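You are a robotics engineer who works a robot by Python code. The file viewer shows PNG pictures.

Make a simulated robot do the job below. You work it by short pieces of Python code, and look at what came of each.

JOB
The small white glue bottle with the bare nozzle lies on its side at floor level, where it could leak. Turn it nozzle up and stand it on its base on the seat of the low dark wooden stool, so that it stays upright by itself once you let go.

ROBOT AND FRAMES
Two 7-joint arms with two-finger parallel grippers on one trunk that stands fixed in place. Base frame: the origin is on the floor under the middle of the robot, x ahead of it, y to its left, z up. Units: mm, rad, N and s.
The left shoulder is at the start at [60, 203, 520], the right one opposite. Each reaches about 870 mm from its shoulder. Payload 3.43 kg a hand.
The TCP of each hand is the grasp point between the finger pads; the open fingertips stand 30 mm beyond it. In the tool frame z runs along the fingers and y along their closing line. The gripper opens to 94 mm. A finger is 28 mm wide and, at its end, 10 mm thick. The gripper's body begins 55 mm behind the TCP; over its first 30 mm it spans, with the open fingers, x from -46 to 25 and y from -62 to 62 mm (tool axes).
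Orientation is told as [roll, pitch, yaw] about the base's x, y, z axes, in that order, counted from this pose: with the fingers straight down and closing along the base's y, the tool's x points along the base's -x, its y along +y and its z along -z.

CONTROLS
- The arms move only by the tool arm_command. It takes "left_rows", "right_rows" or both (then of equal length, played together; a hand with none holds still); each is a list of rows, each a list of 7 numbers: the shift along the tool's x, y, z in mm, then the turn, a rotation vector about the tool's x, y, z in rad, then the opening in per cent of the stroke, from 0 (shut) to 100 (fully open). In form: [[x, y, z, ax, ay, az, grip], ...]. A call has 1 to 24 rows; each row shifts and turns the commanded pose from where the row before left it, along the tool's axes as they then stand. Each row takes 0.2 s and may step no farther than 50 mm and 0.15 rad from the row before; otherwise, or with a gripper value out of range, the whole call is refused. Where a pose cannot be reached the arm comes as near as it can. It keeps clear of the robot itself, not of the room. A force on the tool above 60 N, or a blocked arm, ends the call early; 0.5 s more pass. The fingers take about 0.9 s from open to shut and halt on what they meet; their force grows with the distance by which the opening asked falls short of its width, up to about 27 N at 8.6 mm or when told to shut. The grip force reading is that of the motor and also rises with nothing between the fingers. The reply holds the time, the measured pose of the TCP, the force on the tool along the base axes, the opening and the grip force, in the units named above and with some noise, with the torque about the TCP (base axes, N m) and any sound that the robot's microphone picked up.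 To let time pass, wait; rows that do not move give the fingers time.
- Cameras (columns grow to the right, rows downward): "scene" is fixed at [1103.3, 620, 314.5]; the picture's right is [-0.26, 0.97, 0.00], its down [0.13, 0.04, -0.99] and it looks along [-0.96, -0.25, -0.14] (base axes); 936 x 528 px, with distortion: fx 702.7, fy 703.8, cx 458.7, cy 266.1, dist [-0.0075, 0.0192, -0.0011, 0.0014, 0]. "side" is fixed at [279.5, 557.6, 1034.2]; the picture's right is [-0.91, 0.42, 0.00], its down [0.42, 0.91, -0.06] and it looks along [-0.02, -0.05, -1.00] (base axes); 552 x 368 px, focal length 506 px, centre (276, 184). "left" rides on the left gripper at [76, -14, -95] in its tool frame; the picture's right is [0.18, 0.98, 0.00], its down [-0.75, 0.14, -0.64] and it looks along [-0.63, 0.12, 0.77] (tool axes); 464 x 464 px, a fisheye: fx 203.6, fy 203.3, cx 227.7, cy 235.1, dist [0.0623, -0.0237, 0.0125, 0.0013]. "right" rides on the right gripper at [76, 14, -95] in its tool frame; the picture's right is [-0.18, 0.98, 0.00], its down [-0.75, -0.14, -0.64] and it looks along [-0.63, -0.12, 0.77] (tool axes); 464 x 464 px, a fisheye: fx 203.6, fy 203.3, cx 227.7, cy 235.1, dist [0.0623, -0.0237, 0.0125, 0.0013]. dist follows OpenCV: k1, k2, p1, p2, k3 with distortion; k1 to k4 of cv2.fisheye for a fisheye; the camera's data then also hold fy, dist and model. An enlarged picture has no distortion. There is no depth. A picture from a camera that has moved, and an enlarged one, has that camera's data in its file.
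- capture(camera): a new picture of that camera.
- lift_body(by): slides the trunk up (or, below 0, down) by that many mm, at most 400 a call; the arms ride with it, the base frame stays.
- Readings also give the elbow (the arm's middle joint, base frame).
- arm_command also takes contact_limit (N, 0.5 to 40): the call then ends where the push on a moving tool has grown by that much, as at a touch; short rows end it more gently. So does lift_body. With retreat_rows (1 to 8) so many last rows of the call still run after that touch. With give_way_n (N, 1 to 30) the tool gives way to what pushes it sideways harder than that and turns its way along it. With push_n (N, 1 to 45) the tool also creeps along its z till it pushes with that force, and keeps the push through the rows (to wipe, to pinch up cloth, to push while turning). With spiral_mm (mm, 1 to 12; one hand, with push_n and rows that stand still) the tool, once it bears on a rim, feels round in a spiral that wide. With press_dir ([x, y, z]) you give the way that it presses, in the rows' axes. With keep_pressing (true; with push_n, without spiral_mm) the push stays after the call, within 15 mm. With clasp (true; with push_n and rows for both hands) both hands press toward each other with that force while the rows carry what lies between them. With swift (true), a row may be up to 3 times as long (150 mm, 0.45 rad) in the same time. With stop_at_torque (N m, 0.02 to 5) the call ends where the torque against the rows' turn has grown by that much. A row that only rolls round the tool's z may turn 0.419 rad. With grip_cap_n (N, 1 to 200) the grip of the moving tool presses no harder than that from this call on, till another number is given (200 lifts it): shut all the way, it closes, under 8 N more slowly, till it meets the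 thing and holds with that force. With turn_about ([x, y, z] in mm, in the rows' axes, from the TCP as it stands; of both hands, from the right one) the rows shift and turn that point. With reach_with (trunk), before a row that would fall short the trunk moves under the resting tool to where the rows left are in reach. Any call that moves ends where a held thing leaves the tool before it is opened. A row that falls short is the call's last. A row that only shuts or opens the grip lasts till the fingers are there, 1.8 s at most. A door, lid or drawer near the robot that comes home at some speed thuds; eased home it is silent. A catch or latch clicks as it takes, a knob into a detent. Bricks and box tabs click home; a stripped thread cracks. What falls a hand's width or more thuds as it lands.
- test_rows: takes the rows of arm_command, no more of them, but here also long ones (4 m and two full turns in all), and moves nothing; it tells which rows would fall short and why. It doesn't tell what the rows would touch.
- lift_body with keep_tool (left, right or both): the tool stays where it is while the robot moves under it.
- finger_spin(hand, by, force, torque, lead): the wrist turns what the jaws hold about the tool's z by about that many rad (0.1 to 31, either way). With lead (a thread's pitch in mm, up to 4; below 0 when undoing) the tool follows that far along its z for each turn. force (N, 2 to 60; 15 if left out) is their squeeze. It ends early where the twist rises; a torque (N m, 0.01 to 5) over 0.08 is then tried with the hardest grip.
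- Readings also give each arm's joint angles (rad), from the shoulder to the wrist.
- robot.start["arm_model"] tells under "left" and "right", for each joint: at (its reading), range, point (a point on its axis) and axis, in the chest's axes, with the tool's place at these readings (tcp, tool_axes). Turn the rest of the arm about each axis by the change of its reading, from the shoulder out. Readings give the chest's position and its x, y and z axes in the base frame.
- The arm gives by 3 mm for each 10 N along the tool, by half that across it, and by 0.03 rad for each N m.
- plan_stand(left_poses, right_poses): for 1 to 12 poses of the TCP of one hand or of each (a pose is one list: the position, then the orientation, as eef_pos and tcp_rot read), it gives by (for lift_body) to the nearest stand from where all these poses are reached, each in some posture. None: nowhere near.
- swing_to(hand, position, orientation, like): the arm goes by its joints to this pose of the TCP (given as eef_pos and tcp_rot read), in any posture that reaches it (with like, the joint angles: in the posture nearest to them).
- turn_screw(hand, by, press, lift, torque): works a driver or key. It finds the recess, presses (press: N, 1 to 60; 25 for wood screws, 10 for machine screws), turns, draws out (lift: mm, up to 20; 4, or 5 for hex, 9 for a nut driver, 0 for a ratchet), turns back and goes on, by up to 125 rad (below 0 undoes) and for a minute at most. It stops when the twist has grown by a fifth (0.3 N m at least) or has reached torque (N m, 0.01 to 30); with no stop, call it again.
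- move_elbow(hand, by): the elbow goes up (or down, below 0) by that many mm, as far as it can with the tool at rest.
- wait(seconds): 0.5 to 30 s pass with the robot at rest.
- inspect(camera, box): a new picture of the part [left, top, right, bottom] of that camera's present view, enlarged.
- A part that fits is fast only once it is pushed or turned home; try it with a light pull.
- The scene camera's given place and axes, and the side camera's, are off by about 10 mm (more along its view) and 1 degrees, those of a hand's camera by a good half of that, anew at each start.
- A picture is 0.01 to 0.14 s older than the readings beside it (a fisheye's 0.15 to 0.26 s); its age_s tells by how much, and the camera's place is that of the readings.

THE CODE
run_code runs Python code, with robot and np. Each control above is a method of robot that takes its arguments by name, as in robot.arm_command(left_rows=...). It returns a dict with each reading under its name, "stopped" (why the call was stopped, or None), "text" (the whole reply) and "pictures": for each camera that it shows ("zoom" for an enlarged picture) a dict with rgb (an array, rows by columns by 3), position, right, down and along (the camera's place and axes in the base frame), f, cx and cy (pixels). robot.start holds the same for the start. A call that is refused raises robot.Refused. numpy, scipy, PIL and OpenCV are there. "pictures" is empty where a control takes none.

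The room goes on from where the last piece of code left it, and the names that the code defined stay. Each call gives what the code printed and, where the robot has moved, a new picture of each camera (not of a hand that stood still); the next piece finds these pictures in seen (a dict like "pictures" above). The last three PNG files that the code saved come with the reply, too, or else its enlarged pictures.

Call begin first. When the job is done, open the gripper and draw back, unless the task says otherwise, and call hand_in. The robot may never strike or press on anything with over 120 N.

Request:
begin()

```text
The code runs in /workdir/runs/start0.
clock: 0.0
left_eef_pos: [68.6, 593.8, 315.4]
left_tcp_rot: [-0.002, 0.002, 0.001]
left_ft_force: [0.5, 0.5, 0.3]
left_wrist_torque: [-0.01, 0.0, -0.01]
left_grip_width: 94.0
left_grip_force: 0.2
left_joint angles: [1.37, 0.218, -0.201, 2.112, 0.087, 0.466, -1.628]
left_elbow: [75.5, 416.2, 792.1]
right_eef_pos: [444.7, 77.3, 334.6]
right_tcp_rot: [-0.003, 0.0, 0.0]
right_ft_force: [-0.2, 0.2, -0.6]
right_wrist_torque: [0.02, 0.0, 0.0]
right_grip_width: 93.9
right_grip_force: 0.0
right_joint angles: [-0.866, 0.923, -0.337, 1.77, -0.023, 0.686, 0.648]
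right_elbow: [260.5, -63.0, 762.3]
trunk travel left (down, up): [-75.0, 175.0]
chest position: [0.5, 1.3, 518.5]
chest axes: [[1.0, 0.0, -0.0015], [0.0, 1.0, -0.0021], [0.0015, 0.0021, 1.0]]
at 0 s; pictures: scene, right, left, side
```

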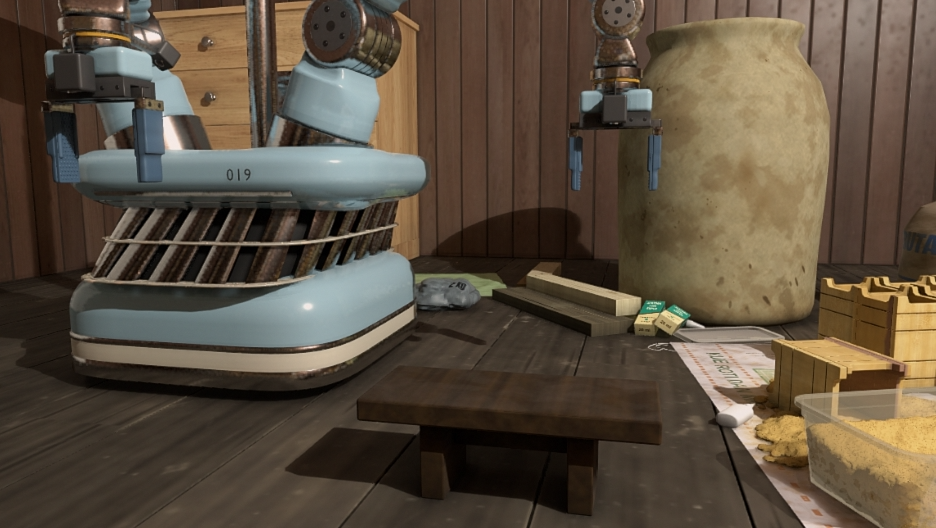

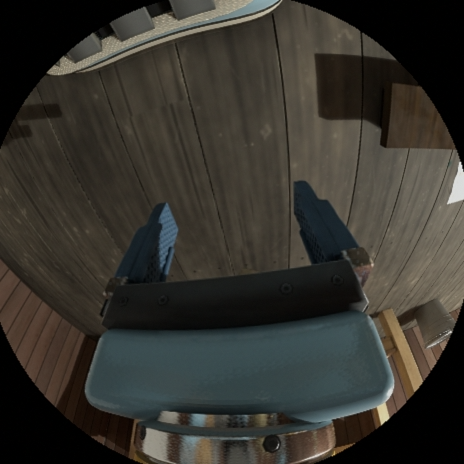

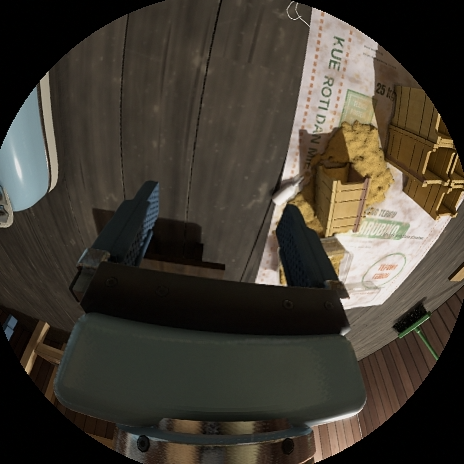

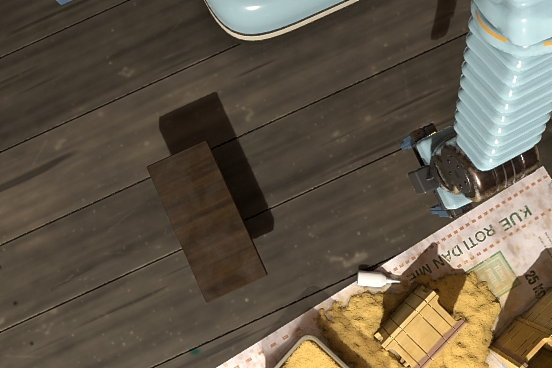

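```python
from PIL import Image
import cv2
print(robot.start.keys())
print(robot.start['arm_model'])
for k,p in robot.start['pictures'].items():
    print(k,{a:b for a,b in p.items() if a!='rgb'})
r=robot.inspect(camera='side',box=[330,230,430,310]); z1=r['pictures']['zoom']
r=robot.inspect(camera='scene',box=[680,370,820,475]); z2=r['pictures']['zoom']
r=robot.inspect(camera='scene',box=[600,270,760,370]); z3=r['pictures']['zoom']
```

```text
dict_keys(['stopped', 'text', 'clock', 'left_eef_pos', 'left_tcp_rot', 'left_ft_force', 'left_wrist_torque', 'left_grip_width', 'left_grip_force', 'left_joint angles', 'left_elbow', 'right_eef_pos', 'right_tcp_rot', 'right_ft_force', 'right_wrist_torque', 'right_grip_width', 'right_grip_force', 'right_joint angles', 'right_elbow', 'trunk travel left (down, up)', 'chest position', 'chest axes', 'pictures', 'arm_model'])
{'left': {'at': [1.36973, 0.21729, -0.20019, 2.1122, 0.08657, 0.46635, -1.62822], 'range': [[-2.25147, 2.25147], [-1.46608, 2.05949], [-2.56563, 2.56563], [0.03491, 2.56563], [-2.86234, 2.86234], [-2.00713, 2.00713], [-3.00197, 3.00197]], 'point': [[59.5, 146.5, -150.6], [59.2, 201.7, 1.6], [63.5, 256.4, 88.7], [73.5, 415.0, 272.5], [72.3, 493.4, 198.6], [67.1, 590.8, 6.5], [67.2, 591.0, -63.5]], 'axis': [[-0.0014, 0.3409, 0.9401], [-0.9798, 0.1877, -0.0695], [-0.0418, -0.5315, -0.846], [-0.9991, 0.0197, 0.037], [0.0241, -0.4519, 0.8918], [-0.9984, -0.0574, -0.0021], [-0.002, -0.0033, 1.0]], 'slides': [False, False, False, False, False, False, False], 'tcp': [67.5, 591.4, -198.5], 'tool_axes': [[-1.0, -0.0001, -0.002], [-0.0001, 1.0, 0.0033], [0.002, 0.0033, -1.0]]}, 'right': {'at': [-0.86499, 0.92328, -0.33598, 1.77011, -0.02234, 0.68626, 0.64787], 'range': [[-2.25147, 2.25147], [-1.46608, 2.05949], [-2.56563, 2.56563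], [0.03491, 2.56563], [-2.86234, 2.86234], [-2.00713, 2.00713], [-3.00197, 3.00197]], 'point': [[59.5, -148.1, -151.2], [59.2, -203.9, 0.7], [112.4, -166.7, 80.7], [259.1, -62.8, 244.2], [333.4, -7.4, 189.2], [442.6, 75.5, 23.0], [442.7, 75.7, -47.0]], 'axis': [[0.0014, 0.3449, -0.9387], [-0.7615, 0.6088, 0.2226], [0.5162, 0.3617, 0.7764], [-0.5895, 0.8076, 0.0157], [0.5068, 0.385, -0.7713], [-0.6035, 0.7974, 0.0014], [0.002, 0.0033, -1.0]], 'slides': [False, False, False, False, False, False, False], 'tcp': [443.0, 76.2, -182.0], 'tool_axes': [[-1.0, 0.0, -0.002], [0.0, 1.0, 0.0033], [0.002, 0.0033, -1.0]]}}
scene {'position': array([1103.3,  620. ,  314.5]), 'right': array([-0.2557,  0.9668,  0.    ]), 'down': array([ 0.1348,  0.0356, -0.9902]), 'along': array([-0.9573, -0.2532, -0.1394]), 'f': 702.7, 'cx': 458.7, 'cy': 266.1, 'fy': 703.8, 'dist': array([-0.0075,  0.0192, -0.0011,  0.0014,  0.    ]), 'model': 'radial', 'age_s': 0.081}
right {'position': array([368.6,  92.4, 428.7]), 'right': array([ 0.1849,  0.9828, -0.0024]), 'down': array([ 0.755 , -0.1406,  0.6405]), 'along': array([ 0.6291, -0.1202, -0.768 ]), 'f': 203.6, 'cx': 227.7, 'cy': 235.1, 'fy': 203.3, 'dist': array([ 0.0623, -0.0237,  0.0125,  0.0013]), 'model': 'fisheye', 'age_s': 0.234}
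left {'position': array([ -6. , 577.2, 412.3]), 'right': array([-0.1836,  0.983 , -0.0011]), 'down': array([0.7547, 0.1417, 0.6405]), 'along': array([ 0.6299,  0.1168, -0.7679]), 'f': 203.6, 'cx': 227.7, 'cy': 235.1, 'fy': 203.3, 'dist': array([ 0.0623, -0.0237,  0.0125,  0.0013]), 'model': 'fisheye', 'age_s': 0.179}
side {'position': array([ 279.5,  557.6, 1034.2]), 'right': array([-0.9079,  0.4191,  0.    ]), 'down': array([ 0.4184,  0.9064, -0.058 ]), 'along': array([-0.0243, -0.0526, -0.9983]), 'f': 505.5, 'cx': 276.0, 'cy': 184.0, 'age_s': 0.032}
at 0 s; pictures: 002_zoom.png, 003_zoom.png, 004_zoom.png
```

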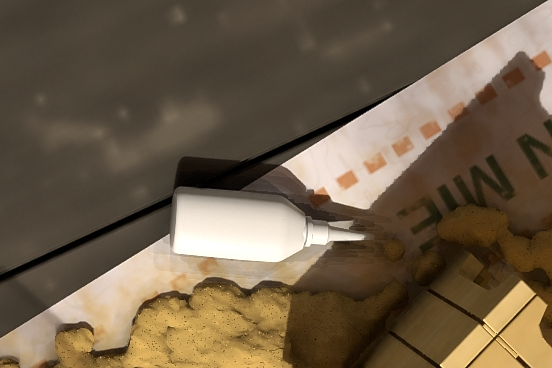

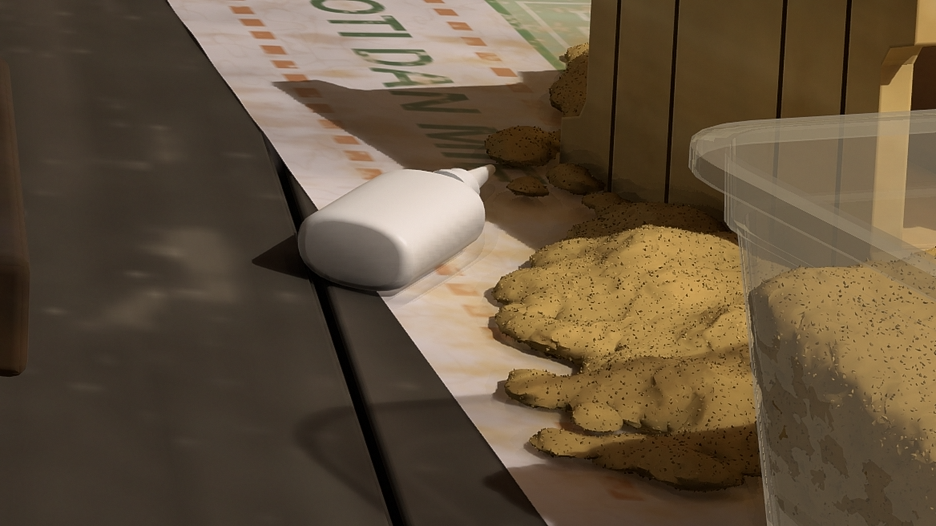

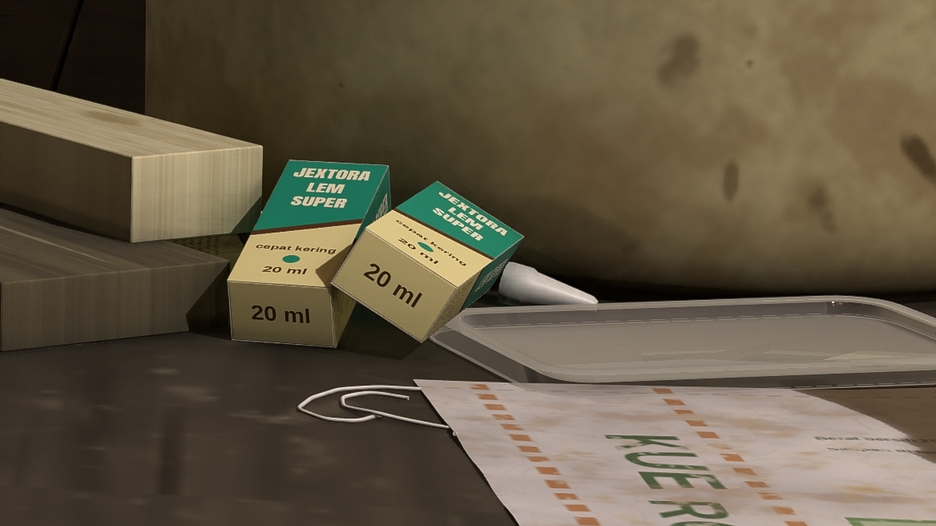

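```python
from scipy.spatial.transform import Rotation as Rot
np.set_printoptions(precision=3,suppress=True)
def Kof(p): return np.array([[p['f'],0,p['cx']],[0,p.get('fy',p['f']),p['cy']],[0,0,1.]])
def ray(p,u,v):
    K=Kof(p); pt=np.array([[[u,v]]],float)
    m=p.get('model')
    if m=='fisheye': x,y=cv2.fisheye.undistortPoints(pt,K,np.array(p['dist'],float))[0,0]
    elif m=='radial': x,y=cv2.undistortPoints(pt,K,np.array(p['dist'],float))[0,0]
    else: x,y=(u-K[0,2])/K[0,0],(v-K[1,2])/K[1,1]
    d=x*np.array(p['right'])+y*np.array(p['down'])+np.array(p['along'])
    return np.array(p['position'],float),d/np.linalg.norm(d)
def onz(p,u,v,z):
    o,d=ray(p,u,v); return o+d*(z-o[2])/d[2]
def tri(*obs):
    A=np.zeros((3,3));b=np.zeros(3);rs=[]
    for p,u,v in obs:
        o,d=ray(p,u,v);M=np.eye(3)-np.outer(d,d);A+=M;b+=M@o;rs.append((o,M))
    X=np.linalg.solve(A,b)
    return X,[round(float(np.linalg.norm(M@(X-o))),1) for o,M in rs]
def proj(p,X):
    X=np.atleast_2d(X)-np.array(p['position']);C=np.stack([X@np.array(p['right']),X@np.array(p['down']),X@np.array(p['along'])],1)
    K=Kof(p);m=p.get('model')
    if m=='fisheye': return cv2.fisheye.projectPoints(C[None].astype(float),np.zeros(3),np.zeros(3),K,np.array(p['dist'],float))[0][0]
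    if m=='radial': return cv2.projectPoints(C,np.zeros(3),np.zeros(3),K,np.array(p['dist'],float))[0][:,0]
    return C[:,:2]/C[:,2:]*[K[0,0],K[1,1]]+K[:2,2]
P0=robot.start['pictures']
print({a:b for a,b in z1.items() if a!='rgb'})
print('tip',tri((z1,365,237),(z2,492,169)))
print('base',tri((z1,172,221),(z2,350,250)))
for uv in [(365,237),(172,221),(175,187),(172,255),(285,195),(280,263)]: print(uv,onz(z1,*uv,10))
for a,b in [((147,166),(357,402)),((207,140),(397,366)),((267,274),(661,382)),((207,302),(662,426))]:
    print(tri((P0['side'],*a),(P0['scene'],*b)))
r=robot.inspect(camera='left',box=[250,150,330,230]); z4=r['pictures']['zoom']
r=robot.inspect(camera='side',box=[100,120,400,320]); z5=r['pictures']['zoom']
r=robot.inspect(camera='scene',box=[340,330,690,528]); z6=r['pictures']['zoom']
```

```text
{'position': array([ 279.5,  557.6, 1034.2]), 'right': array([-0.908,  0.419,  0.   ]), 'down': array([ 0.418,  0.906, -0.058]), 'along': array([-0.024, -0.053, -0.998]), 'f': 2325.5, 'cx': -202.4, 'cy': -211.6, 'age_s': 0.032}
tip (array([109.451, 780.972,  -3.183]), [7.2, 7.2])
base (array([183.887, 738.019,  -3.621]), [8.2, 8.2])
(365, 237) [111.986 785.377  10.   ]
(172, 221) [185.476 743.834  10.   ]
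(175, 187) [177.993 731.078  10.   ]
(172, 255) [191.758 757.117  10.   ]
(285, 195) [135.858 754.345  10.   ]
(280, 263) [150.484 779.974  10.   ]
(array([469.097, 360.296,  78.13 ]), [13.7, 13.7])
(array([344.894, 360.793,  80.747]), [16.0, 16.0])
(array([341.814, 648.034,  86.521]), [4.7, 4.7])
(array([464.975, 647.647,  82.476]), [5.7, 5.7])
at 0 s; pictures: 005_zoom.png, 006_zoom.png, 007_zoom.png
```

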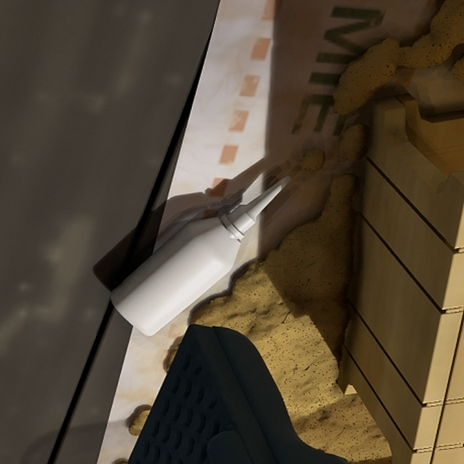

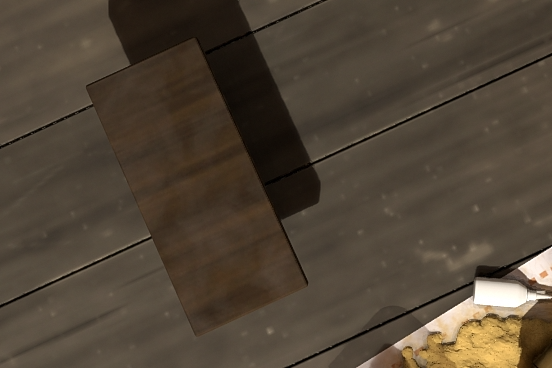

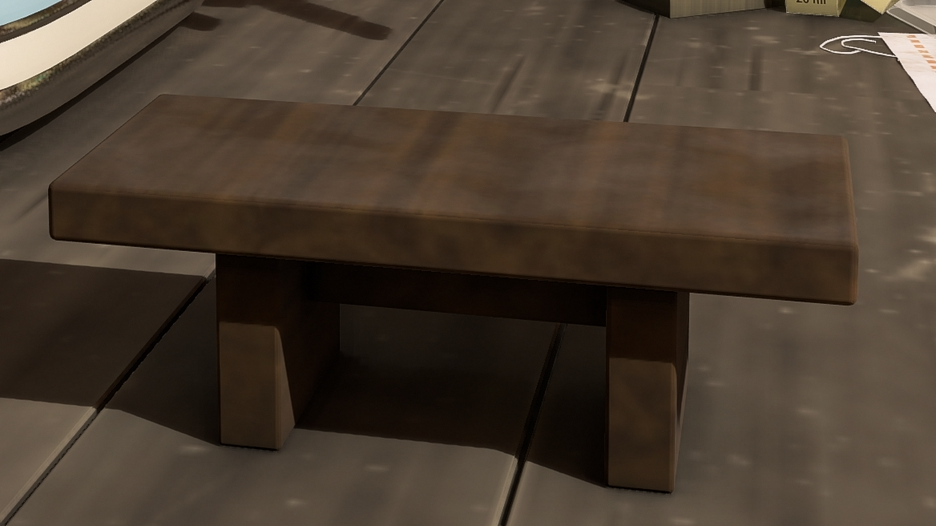

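```python
R0=np.diag([-1.,1,-1])
def Rof(rpy): return Rot.from_euler('xyz',rpy).as_matrix()@R0
def rpyof(R): return Rot.from_matrix(R@R0).as_euler('xyz')
S={'r':robot.start}
def pose(r=None):
    r=r or S['r']; return np.array(r['left_eef_pos'],float),Rof(r['left_tcp_rot'])
def mkrows(p0,R0_,p1,R1,g,step=35,astep=0.12,n=None):
    rv=Rot.from_matrix(R0_.T@R1).as_rotvec()
    n=n or max(1,int(np.ceil(max(np.linalg.norm(p1-p0)/step,np.linalg.norm(rv)/astep))))
    rows=[];R=R0_.copy()
    for i in range(n):
        d=R.T@((p1-p0)/n); rows.append([*map(float,d),*map(float,rv/n),float(g)]); R=R@Rot.from_rotvec(rv/n).as_matrix()
    return rows
def show(r):
    print('stop',r['stopped'],'pos',r['left_eef_pos'],'rot',r['left_tcp_rot'],'F',r['left_ft_force'],'w',r['left_grip_width'],'gf',r['left_grip_force'],'q',r['left_joint angles'],'elb',r['left_elbow'])
def go(p1,R1,g,step=35,astep=0.12,**kw):
    p0,Rc=pose(); rows=mkrows(p0,Rc,np.array(p1,float),R1,g,step,astep)
    for i in range(0,len(rows),24):
        r=robot.arm_command(left_rows=rows[i:i+24],**kw); S['r']=r
        if r['stopped']: break
    show(r); return r
def Rgrasp(ang,t):
    a=np.array([np.cos(ang),np.sin(ang),0]);Z=np.array([0,0,1.])
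    z=-np.cos(t)*Z-np.sin(t)*a; x=np.cos(t)*a-np.sin(t)*Z
    return np.stack([x,np.cross(z,x),z],1)
def Rplace(h,t):
    a=np.array([np.cos(h),np.sin(h),0]);Z=np.array([0,0,1.])
    z=np.cos(t)*a-np.sin(t)*Z; x=np.cos(t)*Z+np.sin(t)*a
    return np.stack([x,np.cross(z,x),z],1)
sc,sd=P0['scene'],P0['side']
print('jar',onz(sc,720,324,0),onz(sc,810,315,0))
print('castle', tri((sd,421,286),(sc,771,341)), tri((sd,375,335),(sc,840,366)), tri((sd,466,320),(sc,832,338)))
print('tub',tri((sd,305,336),(sc,796,398)))
print('tip by left',onz(z4,287,180,10),onz(z4,128,320,10))
print('legs',onz(z6,220,446,0),onz(z6,672,491,0))
ang=np.arctan2(41.5,-73.5); print(np.degrees(ang))
for t in (0,20,30):
  for h in (0,40,80):
    Rg=Rgrasp(ang,np.radians(t));Rp=Rplace(np.radians(h),np.radians(t))
    p0,Rc=pose()
    pts=[(np.array([150,765,150.]),Rg),(np.array([150,765,30.]),Rg),(np.array([150,765,250.]),Rg),(np.array([380,520,220.]),Rp),(np.array([380,520,135.]),Rp)]
    rows=[]
    for p1,R1 in pts:
        rows+=mkrows(p0,Rc,p1,R1,50,n=2);p0,Rc=p1,R1
    print(t,h,robot.test_rows(left_rows=rows)['text'])
```

```text
jar [-378.381  775.084    0.   ] [-519.579  970.04     0.   ]
castle (array([ 90.149, 793.398,  79.741]), [0.9, 0.9]) (array([207.803, 844.499,  80.39 ]), [4.8, 4.8]) (array([ 40.634, 882.76 ,  78.24 ]), [3.5, 3.5])
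tub (array([325.618, 783.918,  75.463]), [3.9, 3.9])
tip by left [131.675 770.751  10.   ] [207.715 727.94   10.   ]
legs [497.124 422.431   0.   ] [488.988 583.119   0.   ]
150.5498041697016
0 0 left hand would fall short: row 8, 9 (row 8: joint 6, 7 at its end (1 is at the shoulder); short by 5.0 mm and 0.035 rad; another posture of the arm reaches the last pose; with reach_with the robot looks for a place from which the rows are in reach)
0 40 every row is in reach
0 80 every row is in reach
20 0 every row is in reach
20 40 every row is in reach
20 80 every row is in reach
30 0 left hand would fall short: row 4, 5 (row 4: the arm is stretched; short by 47.0 mm and 0.0 rad; another posture of the arm reaches the last pose; with reach_with the robot looks for a place from which the rows are in reach)
30 40 left hand would fall short: row 4, 5 (row 4: the arm is stretched; short by 47.0 mm and 0.0 rad; another posture of the arm reaches the last pose; with reach_with the robot looks for a place from which the rows are in reach)
30 80 left hand would fall short: row 4, 5 (row 4: the arm is stretched; short by 47.0 mm and 0.0 rad; another posture of the arm reaches the last pose; with reach_with the robot looks for a place from which the rows are in reach)
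at 0 s; pictures: scene, side
```

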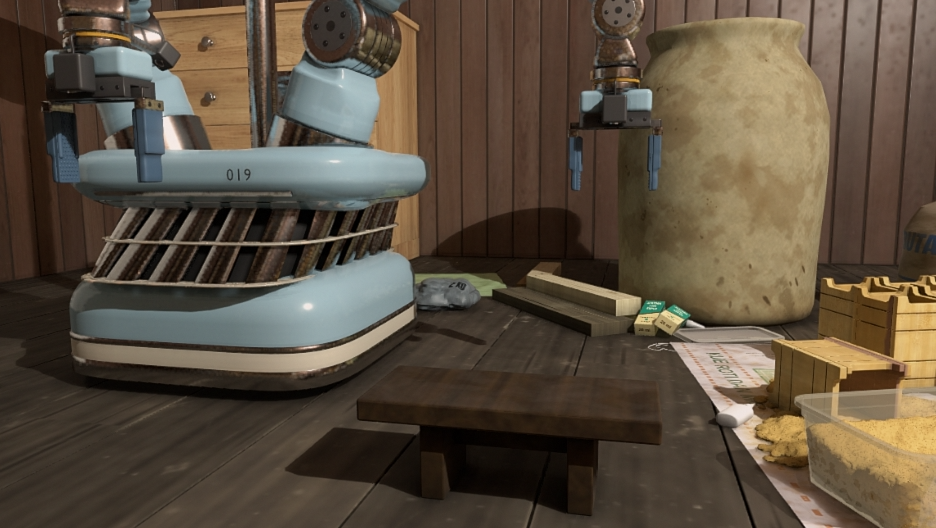

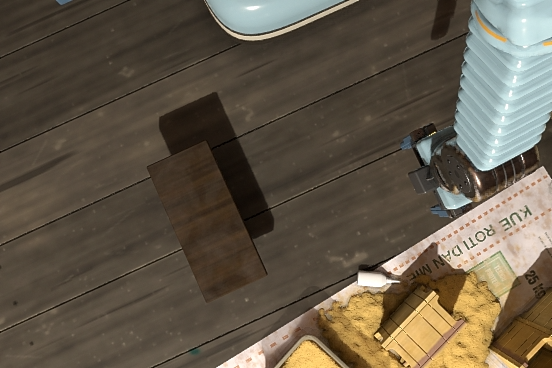

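```python
Rg0=Rgrasp(ang,0)
r=go([130,700,220],Rg0,100)
print(r['text'])
A=robot.capture(camera='left')['pictures']['left']
print(proj(A,[[170,750,10],[112,785,10]]))
c=proj(A,[160,760,10])[0]
zA=robot.inspect(camera='left',box=[int(c[0]-50),int(c[1]-50),int(c[0]+50),int(c[1]+50)])['pictures']['zoom']
zs=robot.inspect(camera='scene',box=[600,100,936,400])['pictures']['zoom']
```

```text
stop None pos [129.5, 698.9, 224.4] rot [0.003, -0.002, -0.511] F [0.2, 0.4, 0.4] w 94.0 gf 0.0 q [1.393, 0.625, -0.061, 1.623, -0.014, 0.545, -1.937] elb [96.9, 504.7, 684.8]
clock: 2.1
left_eef_pos: [129.5, 698.9, 224.4]
left_tcp_rot: [0.003, -0.002, -0.511]
left_ft_force: [0.2, 0.4, 0.4]
left_wrist_torque: [0.01, 0.02, -0.02]
left_grip_width: 94.0
left_grip_force: 0.0
left_joint angles: [1.393, 0.625, -0.061, 1.623, -0.014, 0.545, -1.937]
left_elbow: [96.9, 504.7, 684.8]
right_eef_pos: [444.4, 77.6, 334.5]
right_tcp_rot: [-0.003, 0.0, 0.0]
right_ft_force: [-0.1, 0.2, 0.4]
right_wrist_torque: [0.03, 0.02, -0.02]
right_grip_width: 93.9
right_grip_force: 0.0
right_joint angles: [-0.866, 0.923, -0.335, 1.77, -0.023, 0.688, 0.648]
right_elbow: [260.5, -63.0, 762.3]
left joints allow a turn about the tool's z of: [1.745, -5.76]
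trunk travel left (down, up): [-75.0, 175.0]
chest position: [0.5, 1.5, 518.5]
chest axes: [[1.0, 0.0, -0.0016], [0.0, 1.0, -0.0025], [0.0016, 0.0025, 1.0]]
[[266.826 157.228]
 [280.23  115.508]]
at 2 s; pictures: scene, left, side, 020_zoom.png, 021_zoom.png
```

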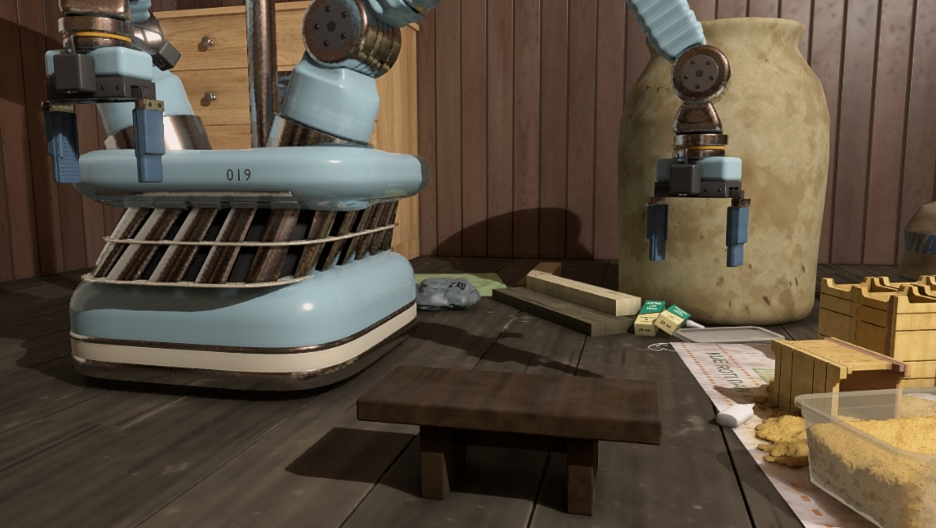

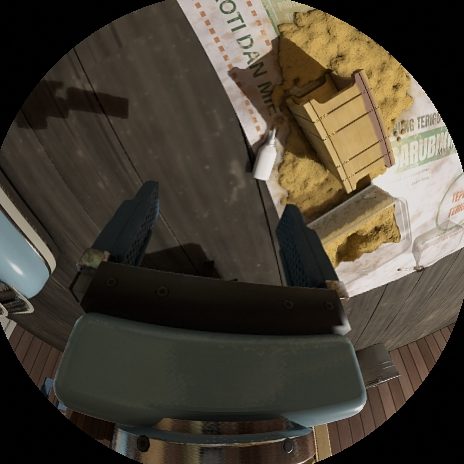

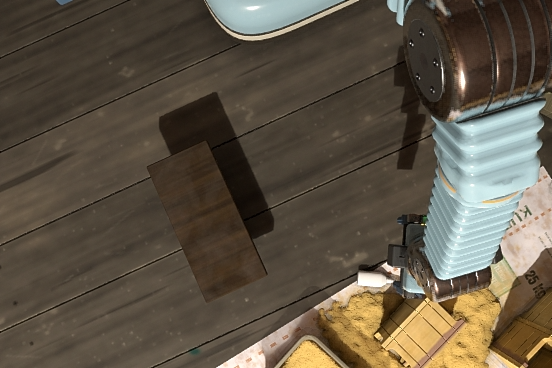

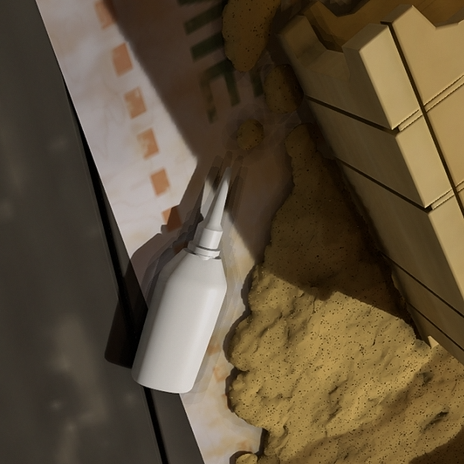

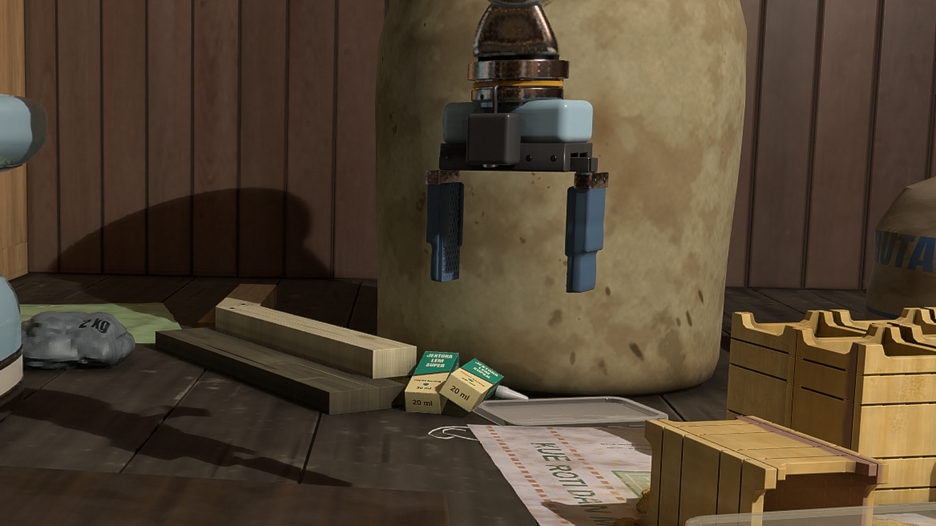

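```python
V=[]
def view(tag,target=(165,750,10),half=60):
    rr=robot.wait(seconds=0.5); S['r']=rr
    cap=robot.capture(camera='left'); A=cap['pictures']['left']
    c=proj(A,np.array(target,float))[0]
    b=[int(np.clip(c[0]-half,0,464-2*half)),int(np.clip(c[1]-half,0,464-2*half))]
    z=robot.inspect(camera='left',box=[b[0],b[1],b[0]+2*half,b[1]+2*half])['pictures']['zoom']
    V.append(dict(tag=tag,full=A,zoom=z,pose=pose(rr)))
    return V[-1]
view('a')
go([190,720,190],Rof([0,0,0.6]),100); view('b')
go([190,720,190],Rof([0,0,1.75]),100); view('c')
zs=robot.inspect(camera='scene',box=[620,120,860,330])['pictures']['zoom']
Image.fromarray(zs['rgb']).save('prof.png')
im=np.hstack([v['zoom']['rgb'] for v in V]); Image.fromarray(im).save('views.png')
```

```text
stop None pos [190.1, 719.9, 189.4] rot [0.0, 0.007, 0.601] F [0.2, 0.2, 0.3] w 94.0 gf 0.1 q [1.108, 0.803, -0.351, 1.428, 0.278, 0.618, -0.915] elb [170.9, 510.9, 636.0]
stop None pos [191.0, 720.6, 189.3] rot [-0.005, -0.001, 1.751] F [0.3, 0.1, -0.4] w 94.0 gf 0.0 q [0.969, 0.85, -0.588, 1.44, 0.585, 0.66, 0.026] elb [199.5, 498.4, 629.9]
at 9 s; pictures: scene, left, side, prof.png, views.png
```

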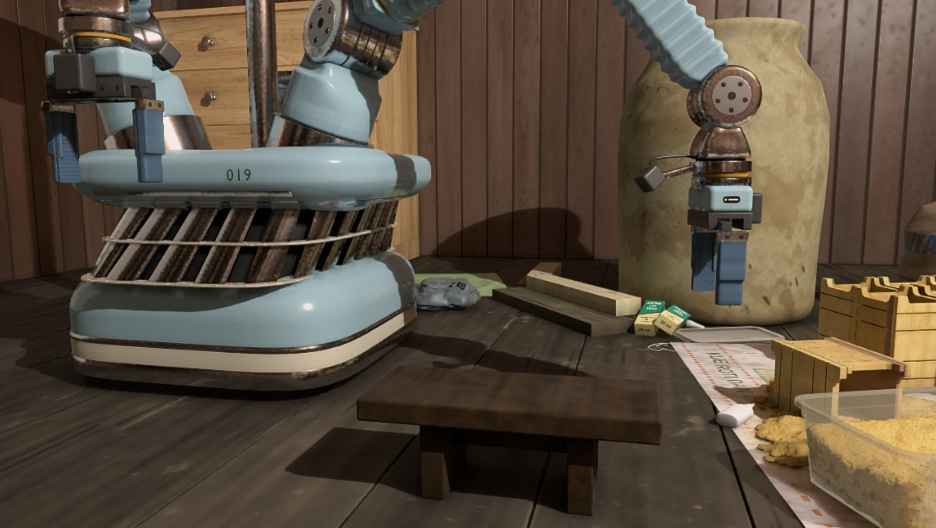

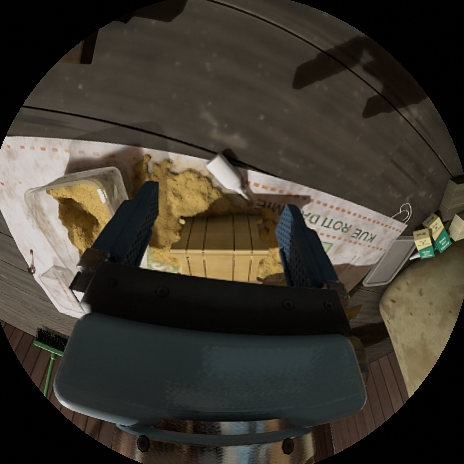

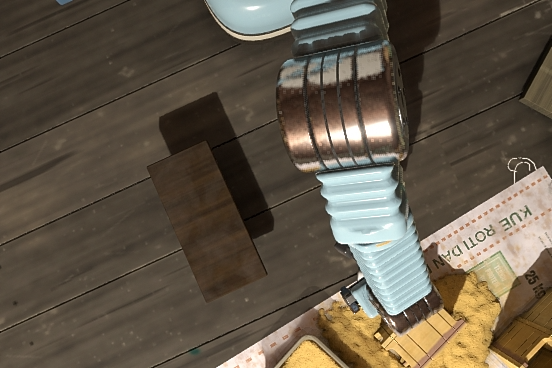

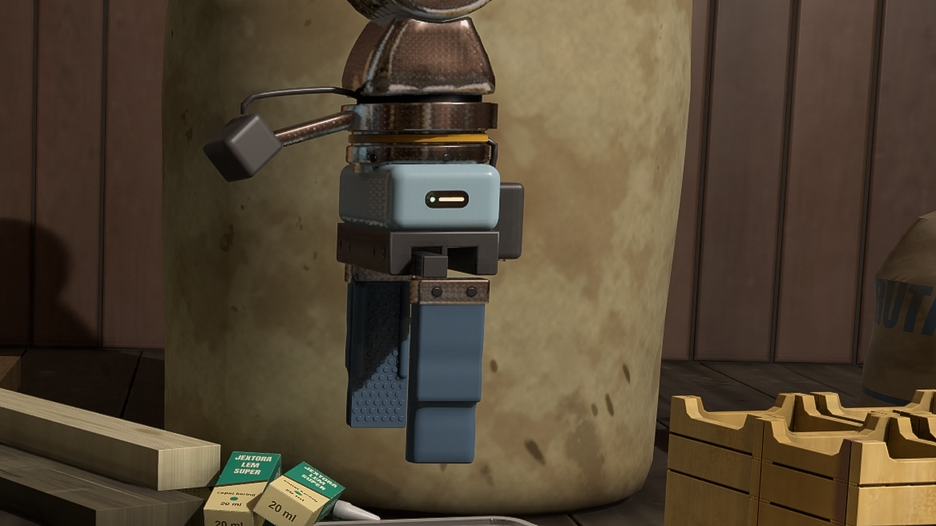

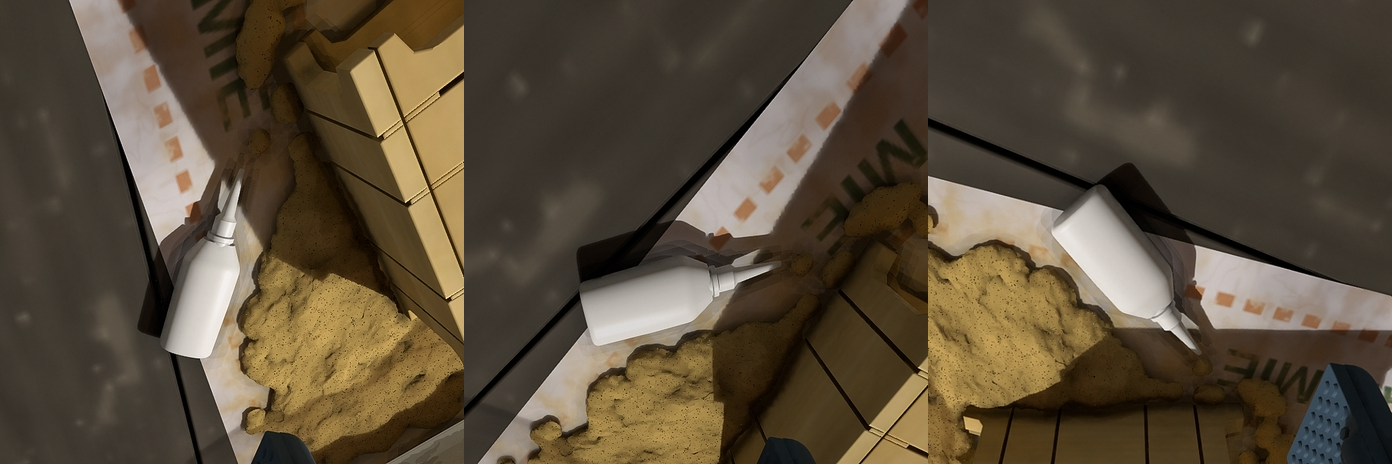

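```python
from scipy.optimize import least_squares
obs={'tip':[(237,182),(316,265),(272,354)],
'd1':[(183,181),(281,209),(297,299)],'d2':[(172,149),(307,180),(327,305)],'d3':[(161,115),(335,148),(357,311)],'d4':[(150,79),(364,115),(386,318)]}
for k,o in obs.items(): print(k,tri(*[(V[i]['zoom'],*o[i]) for i in range(3)]), [onz(V[i]['zoom'],*o[i],10 if k=='tip' else 1)[:2] for i in range(3)])
def corr(p,x):
    q=dict(p);C=np.stack([p['right'],p['down'],p['along']],1)
    return q,C
def fix(p,Rt,x):
    q=dict(p);D=Rt@Rot.from_rotvec(x[3:6]).as_matrix()@Rt.T
    q['position']=np.array(p['position'])+Rt@x[:3]
    for k in('right','down','along'): q[k]=D@np.array(p[k])
    return q
def ortho(p,z,x0,x1,y0,y1,s=3):
    xs=np.arange(x0,x1,1/s);ys=np.arange(y0,y1,1/s)
    X,Y=np.meshgrid(xs,ys[::-1]);P=np.stack([X.ravel(),Y.ravel(),np.full(X.size,z)],1)
    uv=proj(p,P).reshape(*X.shape,2).astype(np.float32)
    return cv2.remap(p['rgb'],uv[...,0],uv[...,1],cv2.INTER_CUBIC)
for v in V:
    p,R=v['pose'];print(R.T@(v['full']['position']-p),R.T@v['full']['along'])
Image.fromarray(np.hstack([ortho(v['full'],1,0,330,600,900,1.5) for v in V])).save('ortho.png')
```

```text
tip (array([131.251, 774.367,  21.019]), [6.0, 1.3, 5.3]) [array([129.985, 771.213]), array([132.415, 778.913]), array([129.492, 785.268])]
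d1 (array([127.592, 753.265,   3.758]), [6.3, 2.6, 5.6]) [array([123.719, 748.89 ]), array([130.053, 753.394]), array([127.937, 760.094])]
d2 (array([113.733, 751.625,   3.393]), [6.5, 2.7, 5.3]) [array([109.658, 747.024]), array([116.306, 752.134]), array([113.963, 757.91 ])]
d3 (array([ 99.671, 749.995,   3.003]), [6.3, 2.7, 4.9]) [array([ 95.69 , 745.442]), array([102.153, 750.626]), array([ 99.82 , 755.701])]
d4 (array([ 85.819, 748.562,   3.004]), [6.1, 2.8, 4.7]) [array([ 81.877, 744.128]), array([ 88.344, 749.192]), array([ 85.673, 754.066])]
[ 77.489 -13.919 -94.397] [-0.631  0.116  0.767]
[ 75.577 -14.01  -93.349] [-0.633  0.119  0.765]
[ 76.67  -13.171 -95.412] [-0.631  0.118  0.766]
at 9 s; pictures: ortho.png
```

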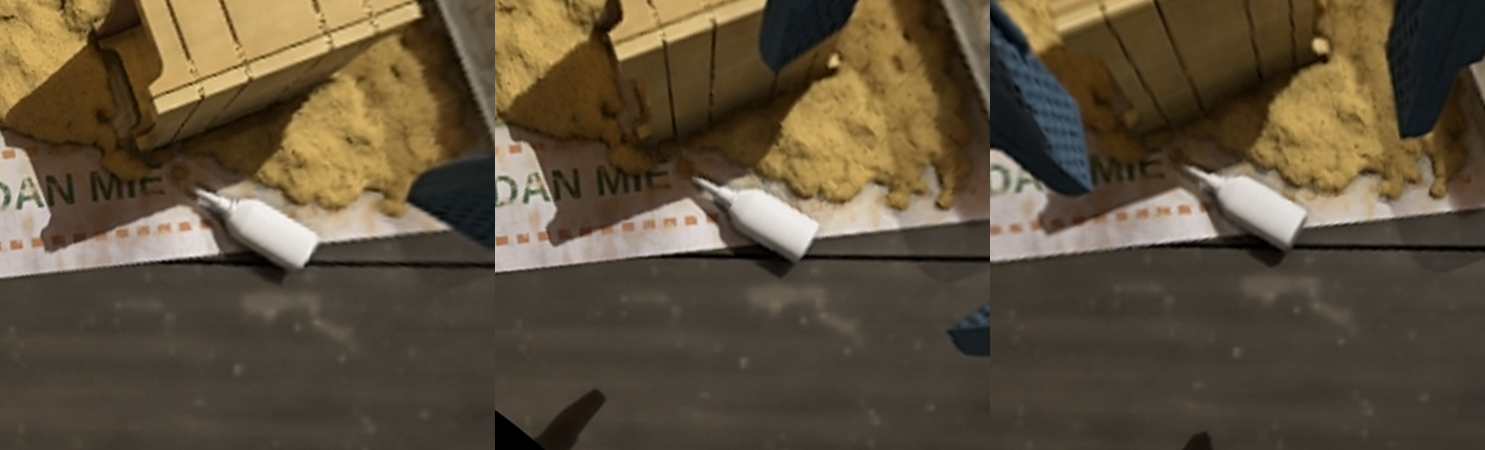

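```python
go([190,730,170],Rof([0,0,-0.56]),100); view('d')
f1=robot.inspect(camera='left',box=[120,165,200,245])['pictures']['zoom']
f2=robot.inspect(camera='left',box=[250,185,330,265])['pictures']['zoom']
def enh(im,g=0.55): return (255*(im/255.)**g).astype(np.uint8)
Image.fromarray(np.hstack([enh(f1['rgb']),enh(f2['rgb']),V[-1]['zoom']['rgb']])).save('fing.png')
p,R=pose()
for sy in(-1,1):
  for sx in (-1,1):
    print(sy,sx,proj(f1 if sy<0 else f2,p+R@np.array([14*sx,47*sy,30])))
```

```text
stop None pos [189.3, 729.5, 171.5] rot [-0.002, 0.0, -0.557] F [-0.4, 0.1, -0.8] w 94.0 gf 0.1 q [1.304, 0.84, -0.056, 1.356, -0.066, 0.607, -1.843] elb [135.0, 525.0, 620.3]
-1 -1 [[270.395 289.249]]
-1 1 [[265.289 109.117]]
1 -1 [[178.315 270.741]]
1 1 [[254.171 109.924]]
at 13 s; pictures: scene, left, side, fing.png
```

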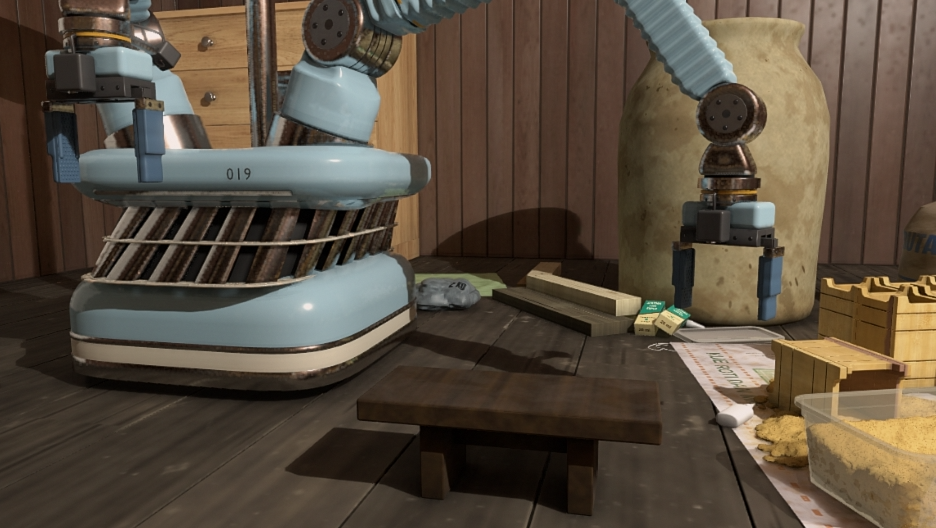

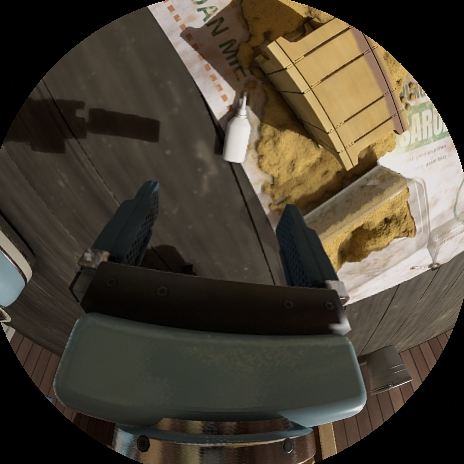

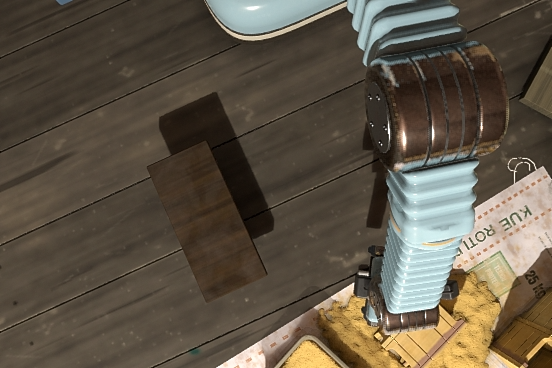

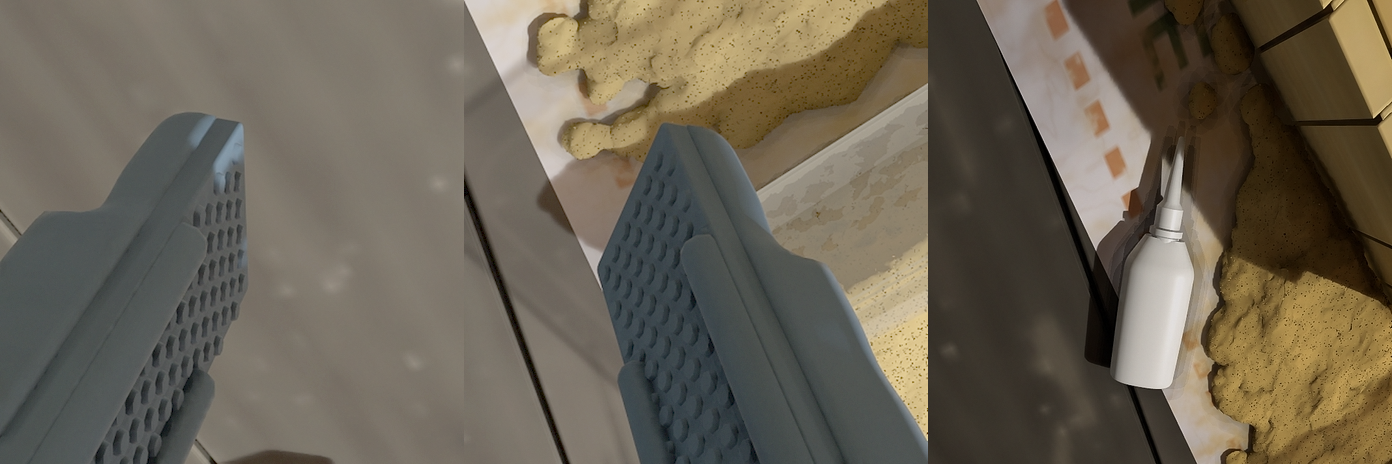

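```python
for k,uv in dict(tip=(252,137),d1=(187,163),d2=(168,118),d3=(149,70),d4=(129,21)).items(): obs[k]=obs[k][:3]+[uv]
pd_,Rd=V[3]['pose']
fo=[(f1,(243,122),(1,-1)),(f1,(247,288),(-1,-1)),(f2,(198,124),(1,1)),(f2,(134,270),(-1,1))]
keys=list(obs)
def res(x):
    r=[];cam=x[:6];hw,zt=x[6:8];P=x[8:].reshape(-1,3)
    for j,k in enumerate(keys):
        for i in range(4):
            o,d=ray(fix(V[i]['zoom'],V[i]['pose'][1],cam),*obs[k][i]);e=P[j]-o;r+=list((e-d*(e@d))/1.0)
        if k!='tip': r.append((P[j,2]-1)/1.5)
    for f,uv,(sx,sy) in fo:
        o,d=ray(fix(f,Rd,cam),*uv);e=pd_+Rd@np.array([hw*sx,47*sy,zt])-o;r+=list((e-d*(e@d))/0.7)
    r+=list(cam[:3]/5)+list(cam[3:]/0.01)+[(hw-13.5)/1,(zt-30)/1]
    return np.array(r)
x0=np.r_[np.zeros(6),14,30,np.array([tri(*[(V[i]['zoom'],*obs[k][i]) for i in range(4)])[0] for k in keys]).ravel()]
sol=least_squares(res,x0);cam=sol.x[:6];print(sol.x[:8],sol.x[8:].reshape(-1,3),np.abs(sol.fun).max(),np.sqrt((sol.fun**2).mean()))
Z=[fix(v['zoom'],v['pose'][1],cam) for v in V];F=[fix(v['full'],v['pose'][1],cam) for v in V]
def grid(im,x0,x1,y0,y1,s,st=10):
    im=im.copy()
    for x in range(x0,x1,st):
        cv2.line(im,(int((x-x0)*s),0),(int((x-x0)*s),8),(0,255,255),1); 
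        if x%20==0: cv2.putText(im,str(x),(int((x-x0)*s)-10,20),0,0.35,(0,255,255))
        for y in range(y0,y1,st): cv2.circle(im,(int((x-x0)*s),int((y1-y)*s)),1,(255,0,0),-1)
    for y in range(y0,y1,20): cv2.putText(im,str(y),(0,int((y1-y)*s)+4),0,0.35,(0,255,255))
    return im
ims=[grid(ortho(z,12,100,240,700,820,5),100,240,700,820,5) for z in Z]
Image.fromarray(np.vstack([np.hstack(ims[:2]),np.hstack(ims[2:])])).save('ortho.png')
```

```text
[ 4.666  3.908 -5.099  0.     0.001 -0.007 13.434 29.926] [[125.684 778.358  16.545]
 [122.884 755.37    0.982]
 [108.607 753.531   0.889]
 [ 94.282 751.823   0.699]
 [ 80.311 750.262   0.737]] 1.2919035688222387 0.43360934739692575
at 13 s; pictures: ortho.png
```

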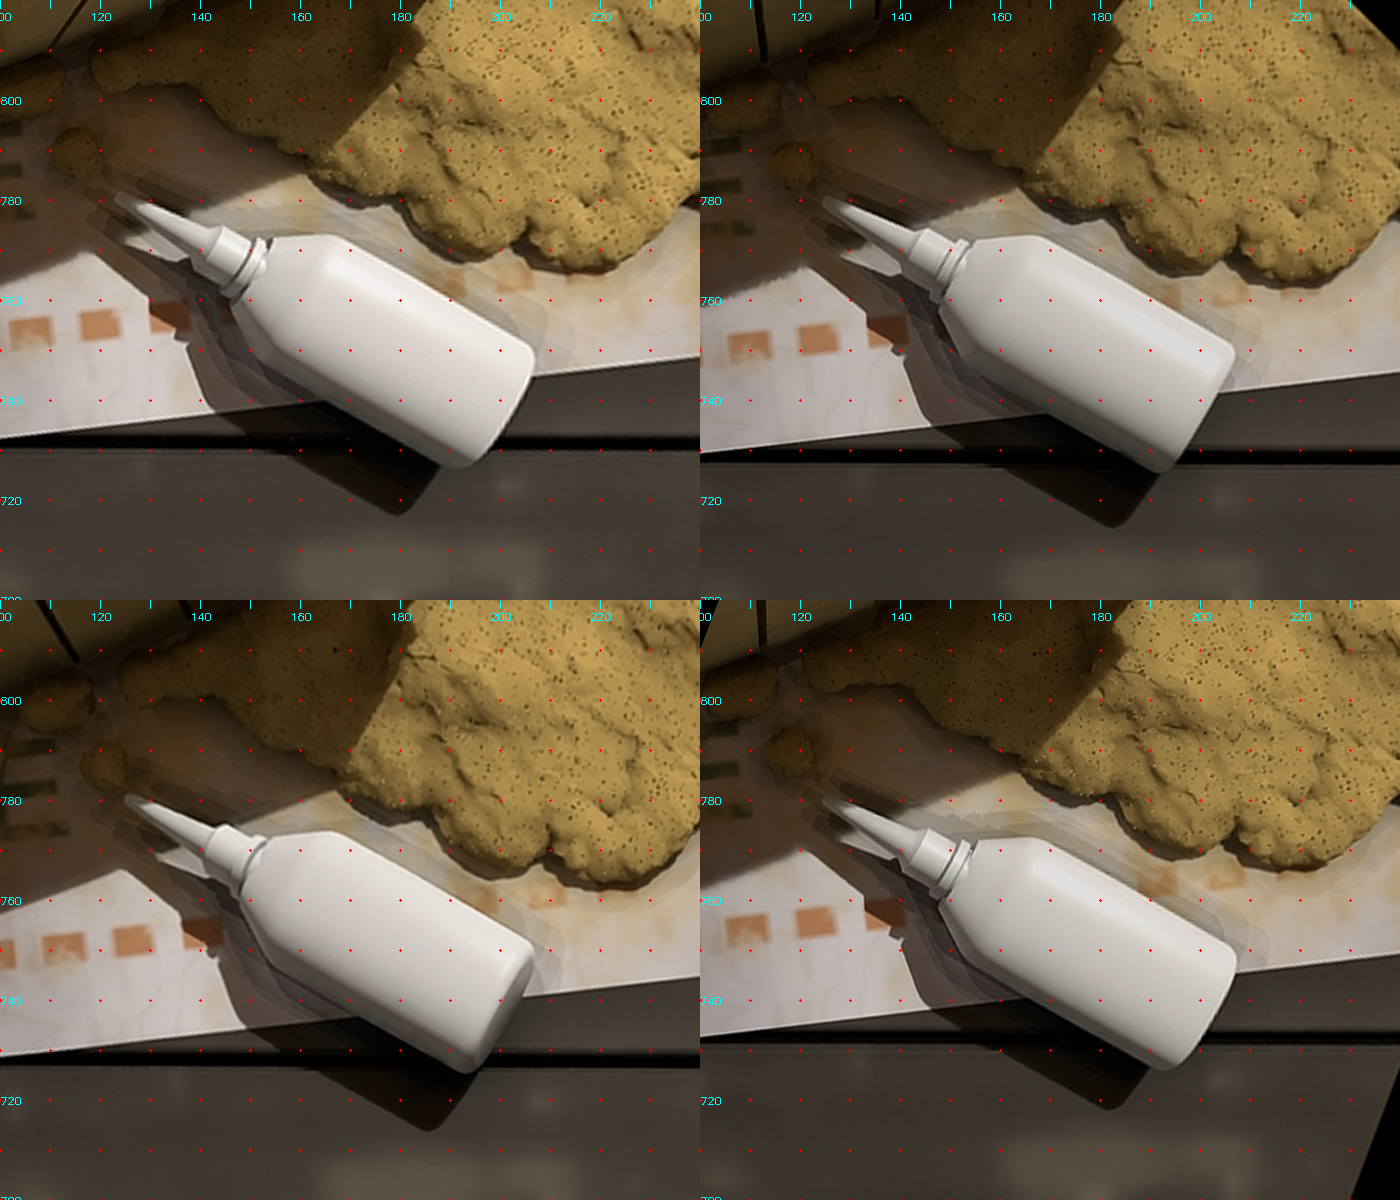

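```python
from scipy.ndimage import gaussian_filter as gf
x0_,x1_,y0_,y1_=150,230,750,810
zsw=np.arange(-4,30,1.0);cost=[]
for z in zsw:
    o=[]
    for q in Z:
        g=np.log(ortho(q,z,x0_,x1_,y0_,y1_,3).astype(float).mean(2)+10); g=gf(g,0.8)-gf(g,6); g/=np.sqrt(gf(g*g,8))+1e-3;o.append(g)
    cost.append(gf(np.var(o,0),7))
H=zsw[np.argmin(cost,0)]
print('     ',list(range(155,230,5)))
for y in range(805,755,-5): print(y,[int(H[int((y1_-y)*3),int((x-x0_)*3)]) for x in range(155,230,5)])
ims=[grid(ortho(F[i],z,60,280,740,900,2.2),60,280,740,900,2.2) for z in (75,85,95) for i in (0,1,3)]
Image.fromarray(np.vstack([np.hstack(ims[3*i:3*i+3]) for i in range(3)])).save('ortho.png')
zb=robot.inspect(camera='scene',box=[700,385,790,445])['pictures']['zoom']
Image.fromarray(zb['rgb']).save('zb.png')
```

```text
[155, 160, 165, 170, 175, 180, 185, 190, 195, 200, 205, 210, 215, 220, 225]
805 [10, -4, 10, 10, 11, 12, 12, 16, 15, 15, 8, 2, 12, 11, 17]
800 [4, 5, -4, 9, 10, 12, 15, 13, 13, 13, 14, 11, 12, 10, 9]
795 [4, 4, 5, 8, 9, 11, 10, 11, 13, 13, 11, 12, 10, 8, 7]
790 [2, 2, 4, 6, 6, 9, 7, 6, 7, 10, 9, 11, 10, 8, 6]
785 [2, 2, 1, 3, 4, 4, 5, 6, 7, 9, 10, -3, 9, 7, 6]
780 [3, 5, 5, 3, 2, 3, 1, 5, 6, 7, 7, 6, 4, -4, 6]
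775 [12, 13, 14, 11, 6, 4, -1, 0, 6, 5, 3, 4, 5, 5, 6]
770 [4, 14, 14, 14, 14, 13, 5, 2, 2, 2, 2, 1, 4, 3, 3]
765 [16, 17, 16, 14, 14, 14, 13, 9, 4, 2, 2, 2, 2, 3, 2]
760 [16, 18, 17, 16, 14, 14, 14, 14, 14, 12, 15, 3, 2, 2, 2]
at 13 s; pictures: ortho.png, zb.png
```

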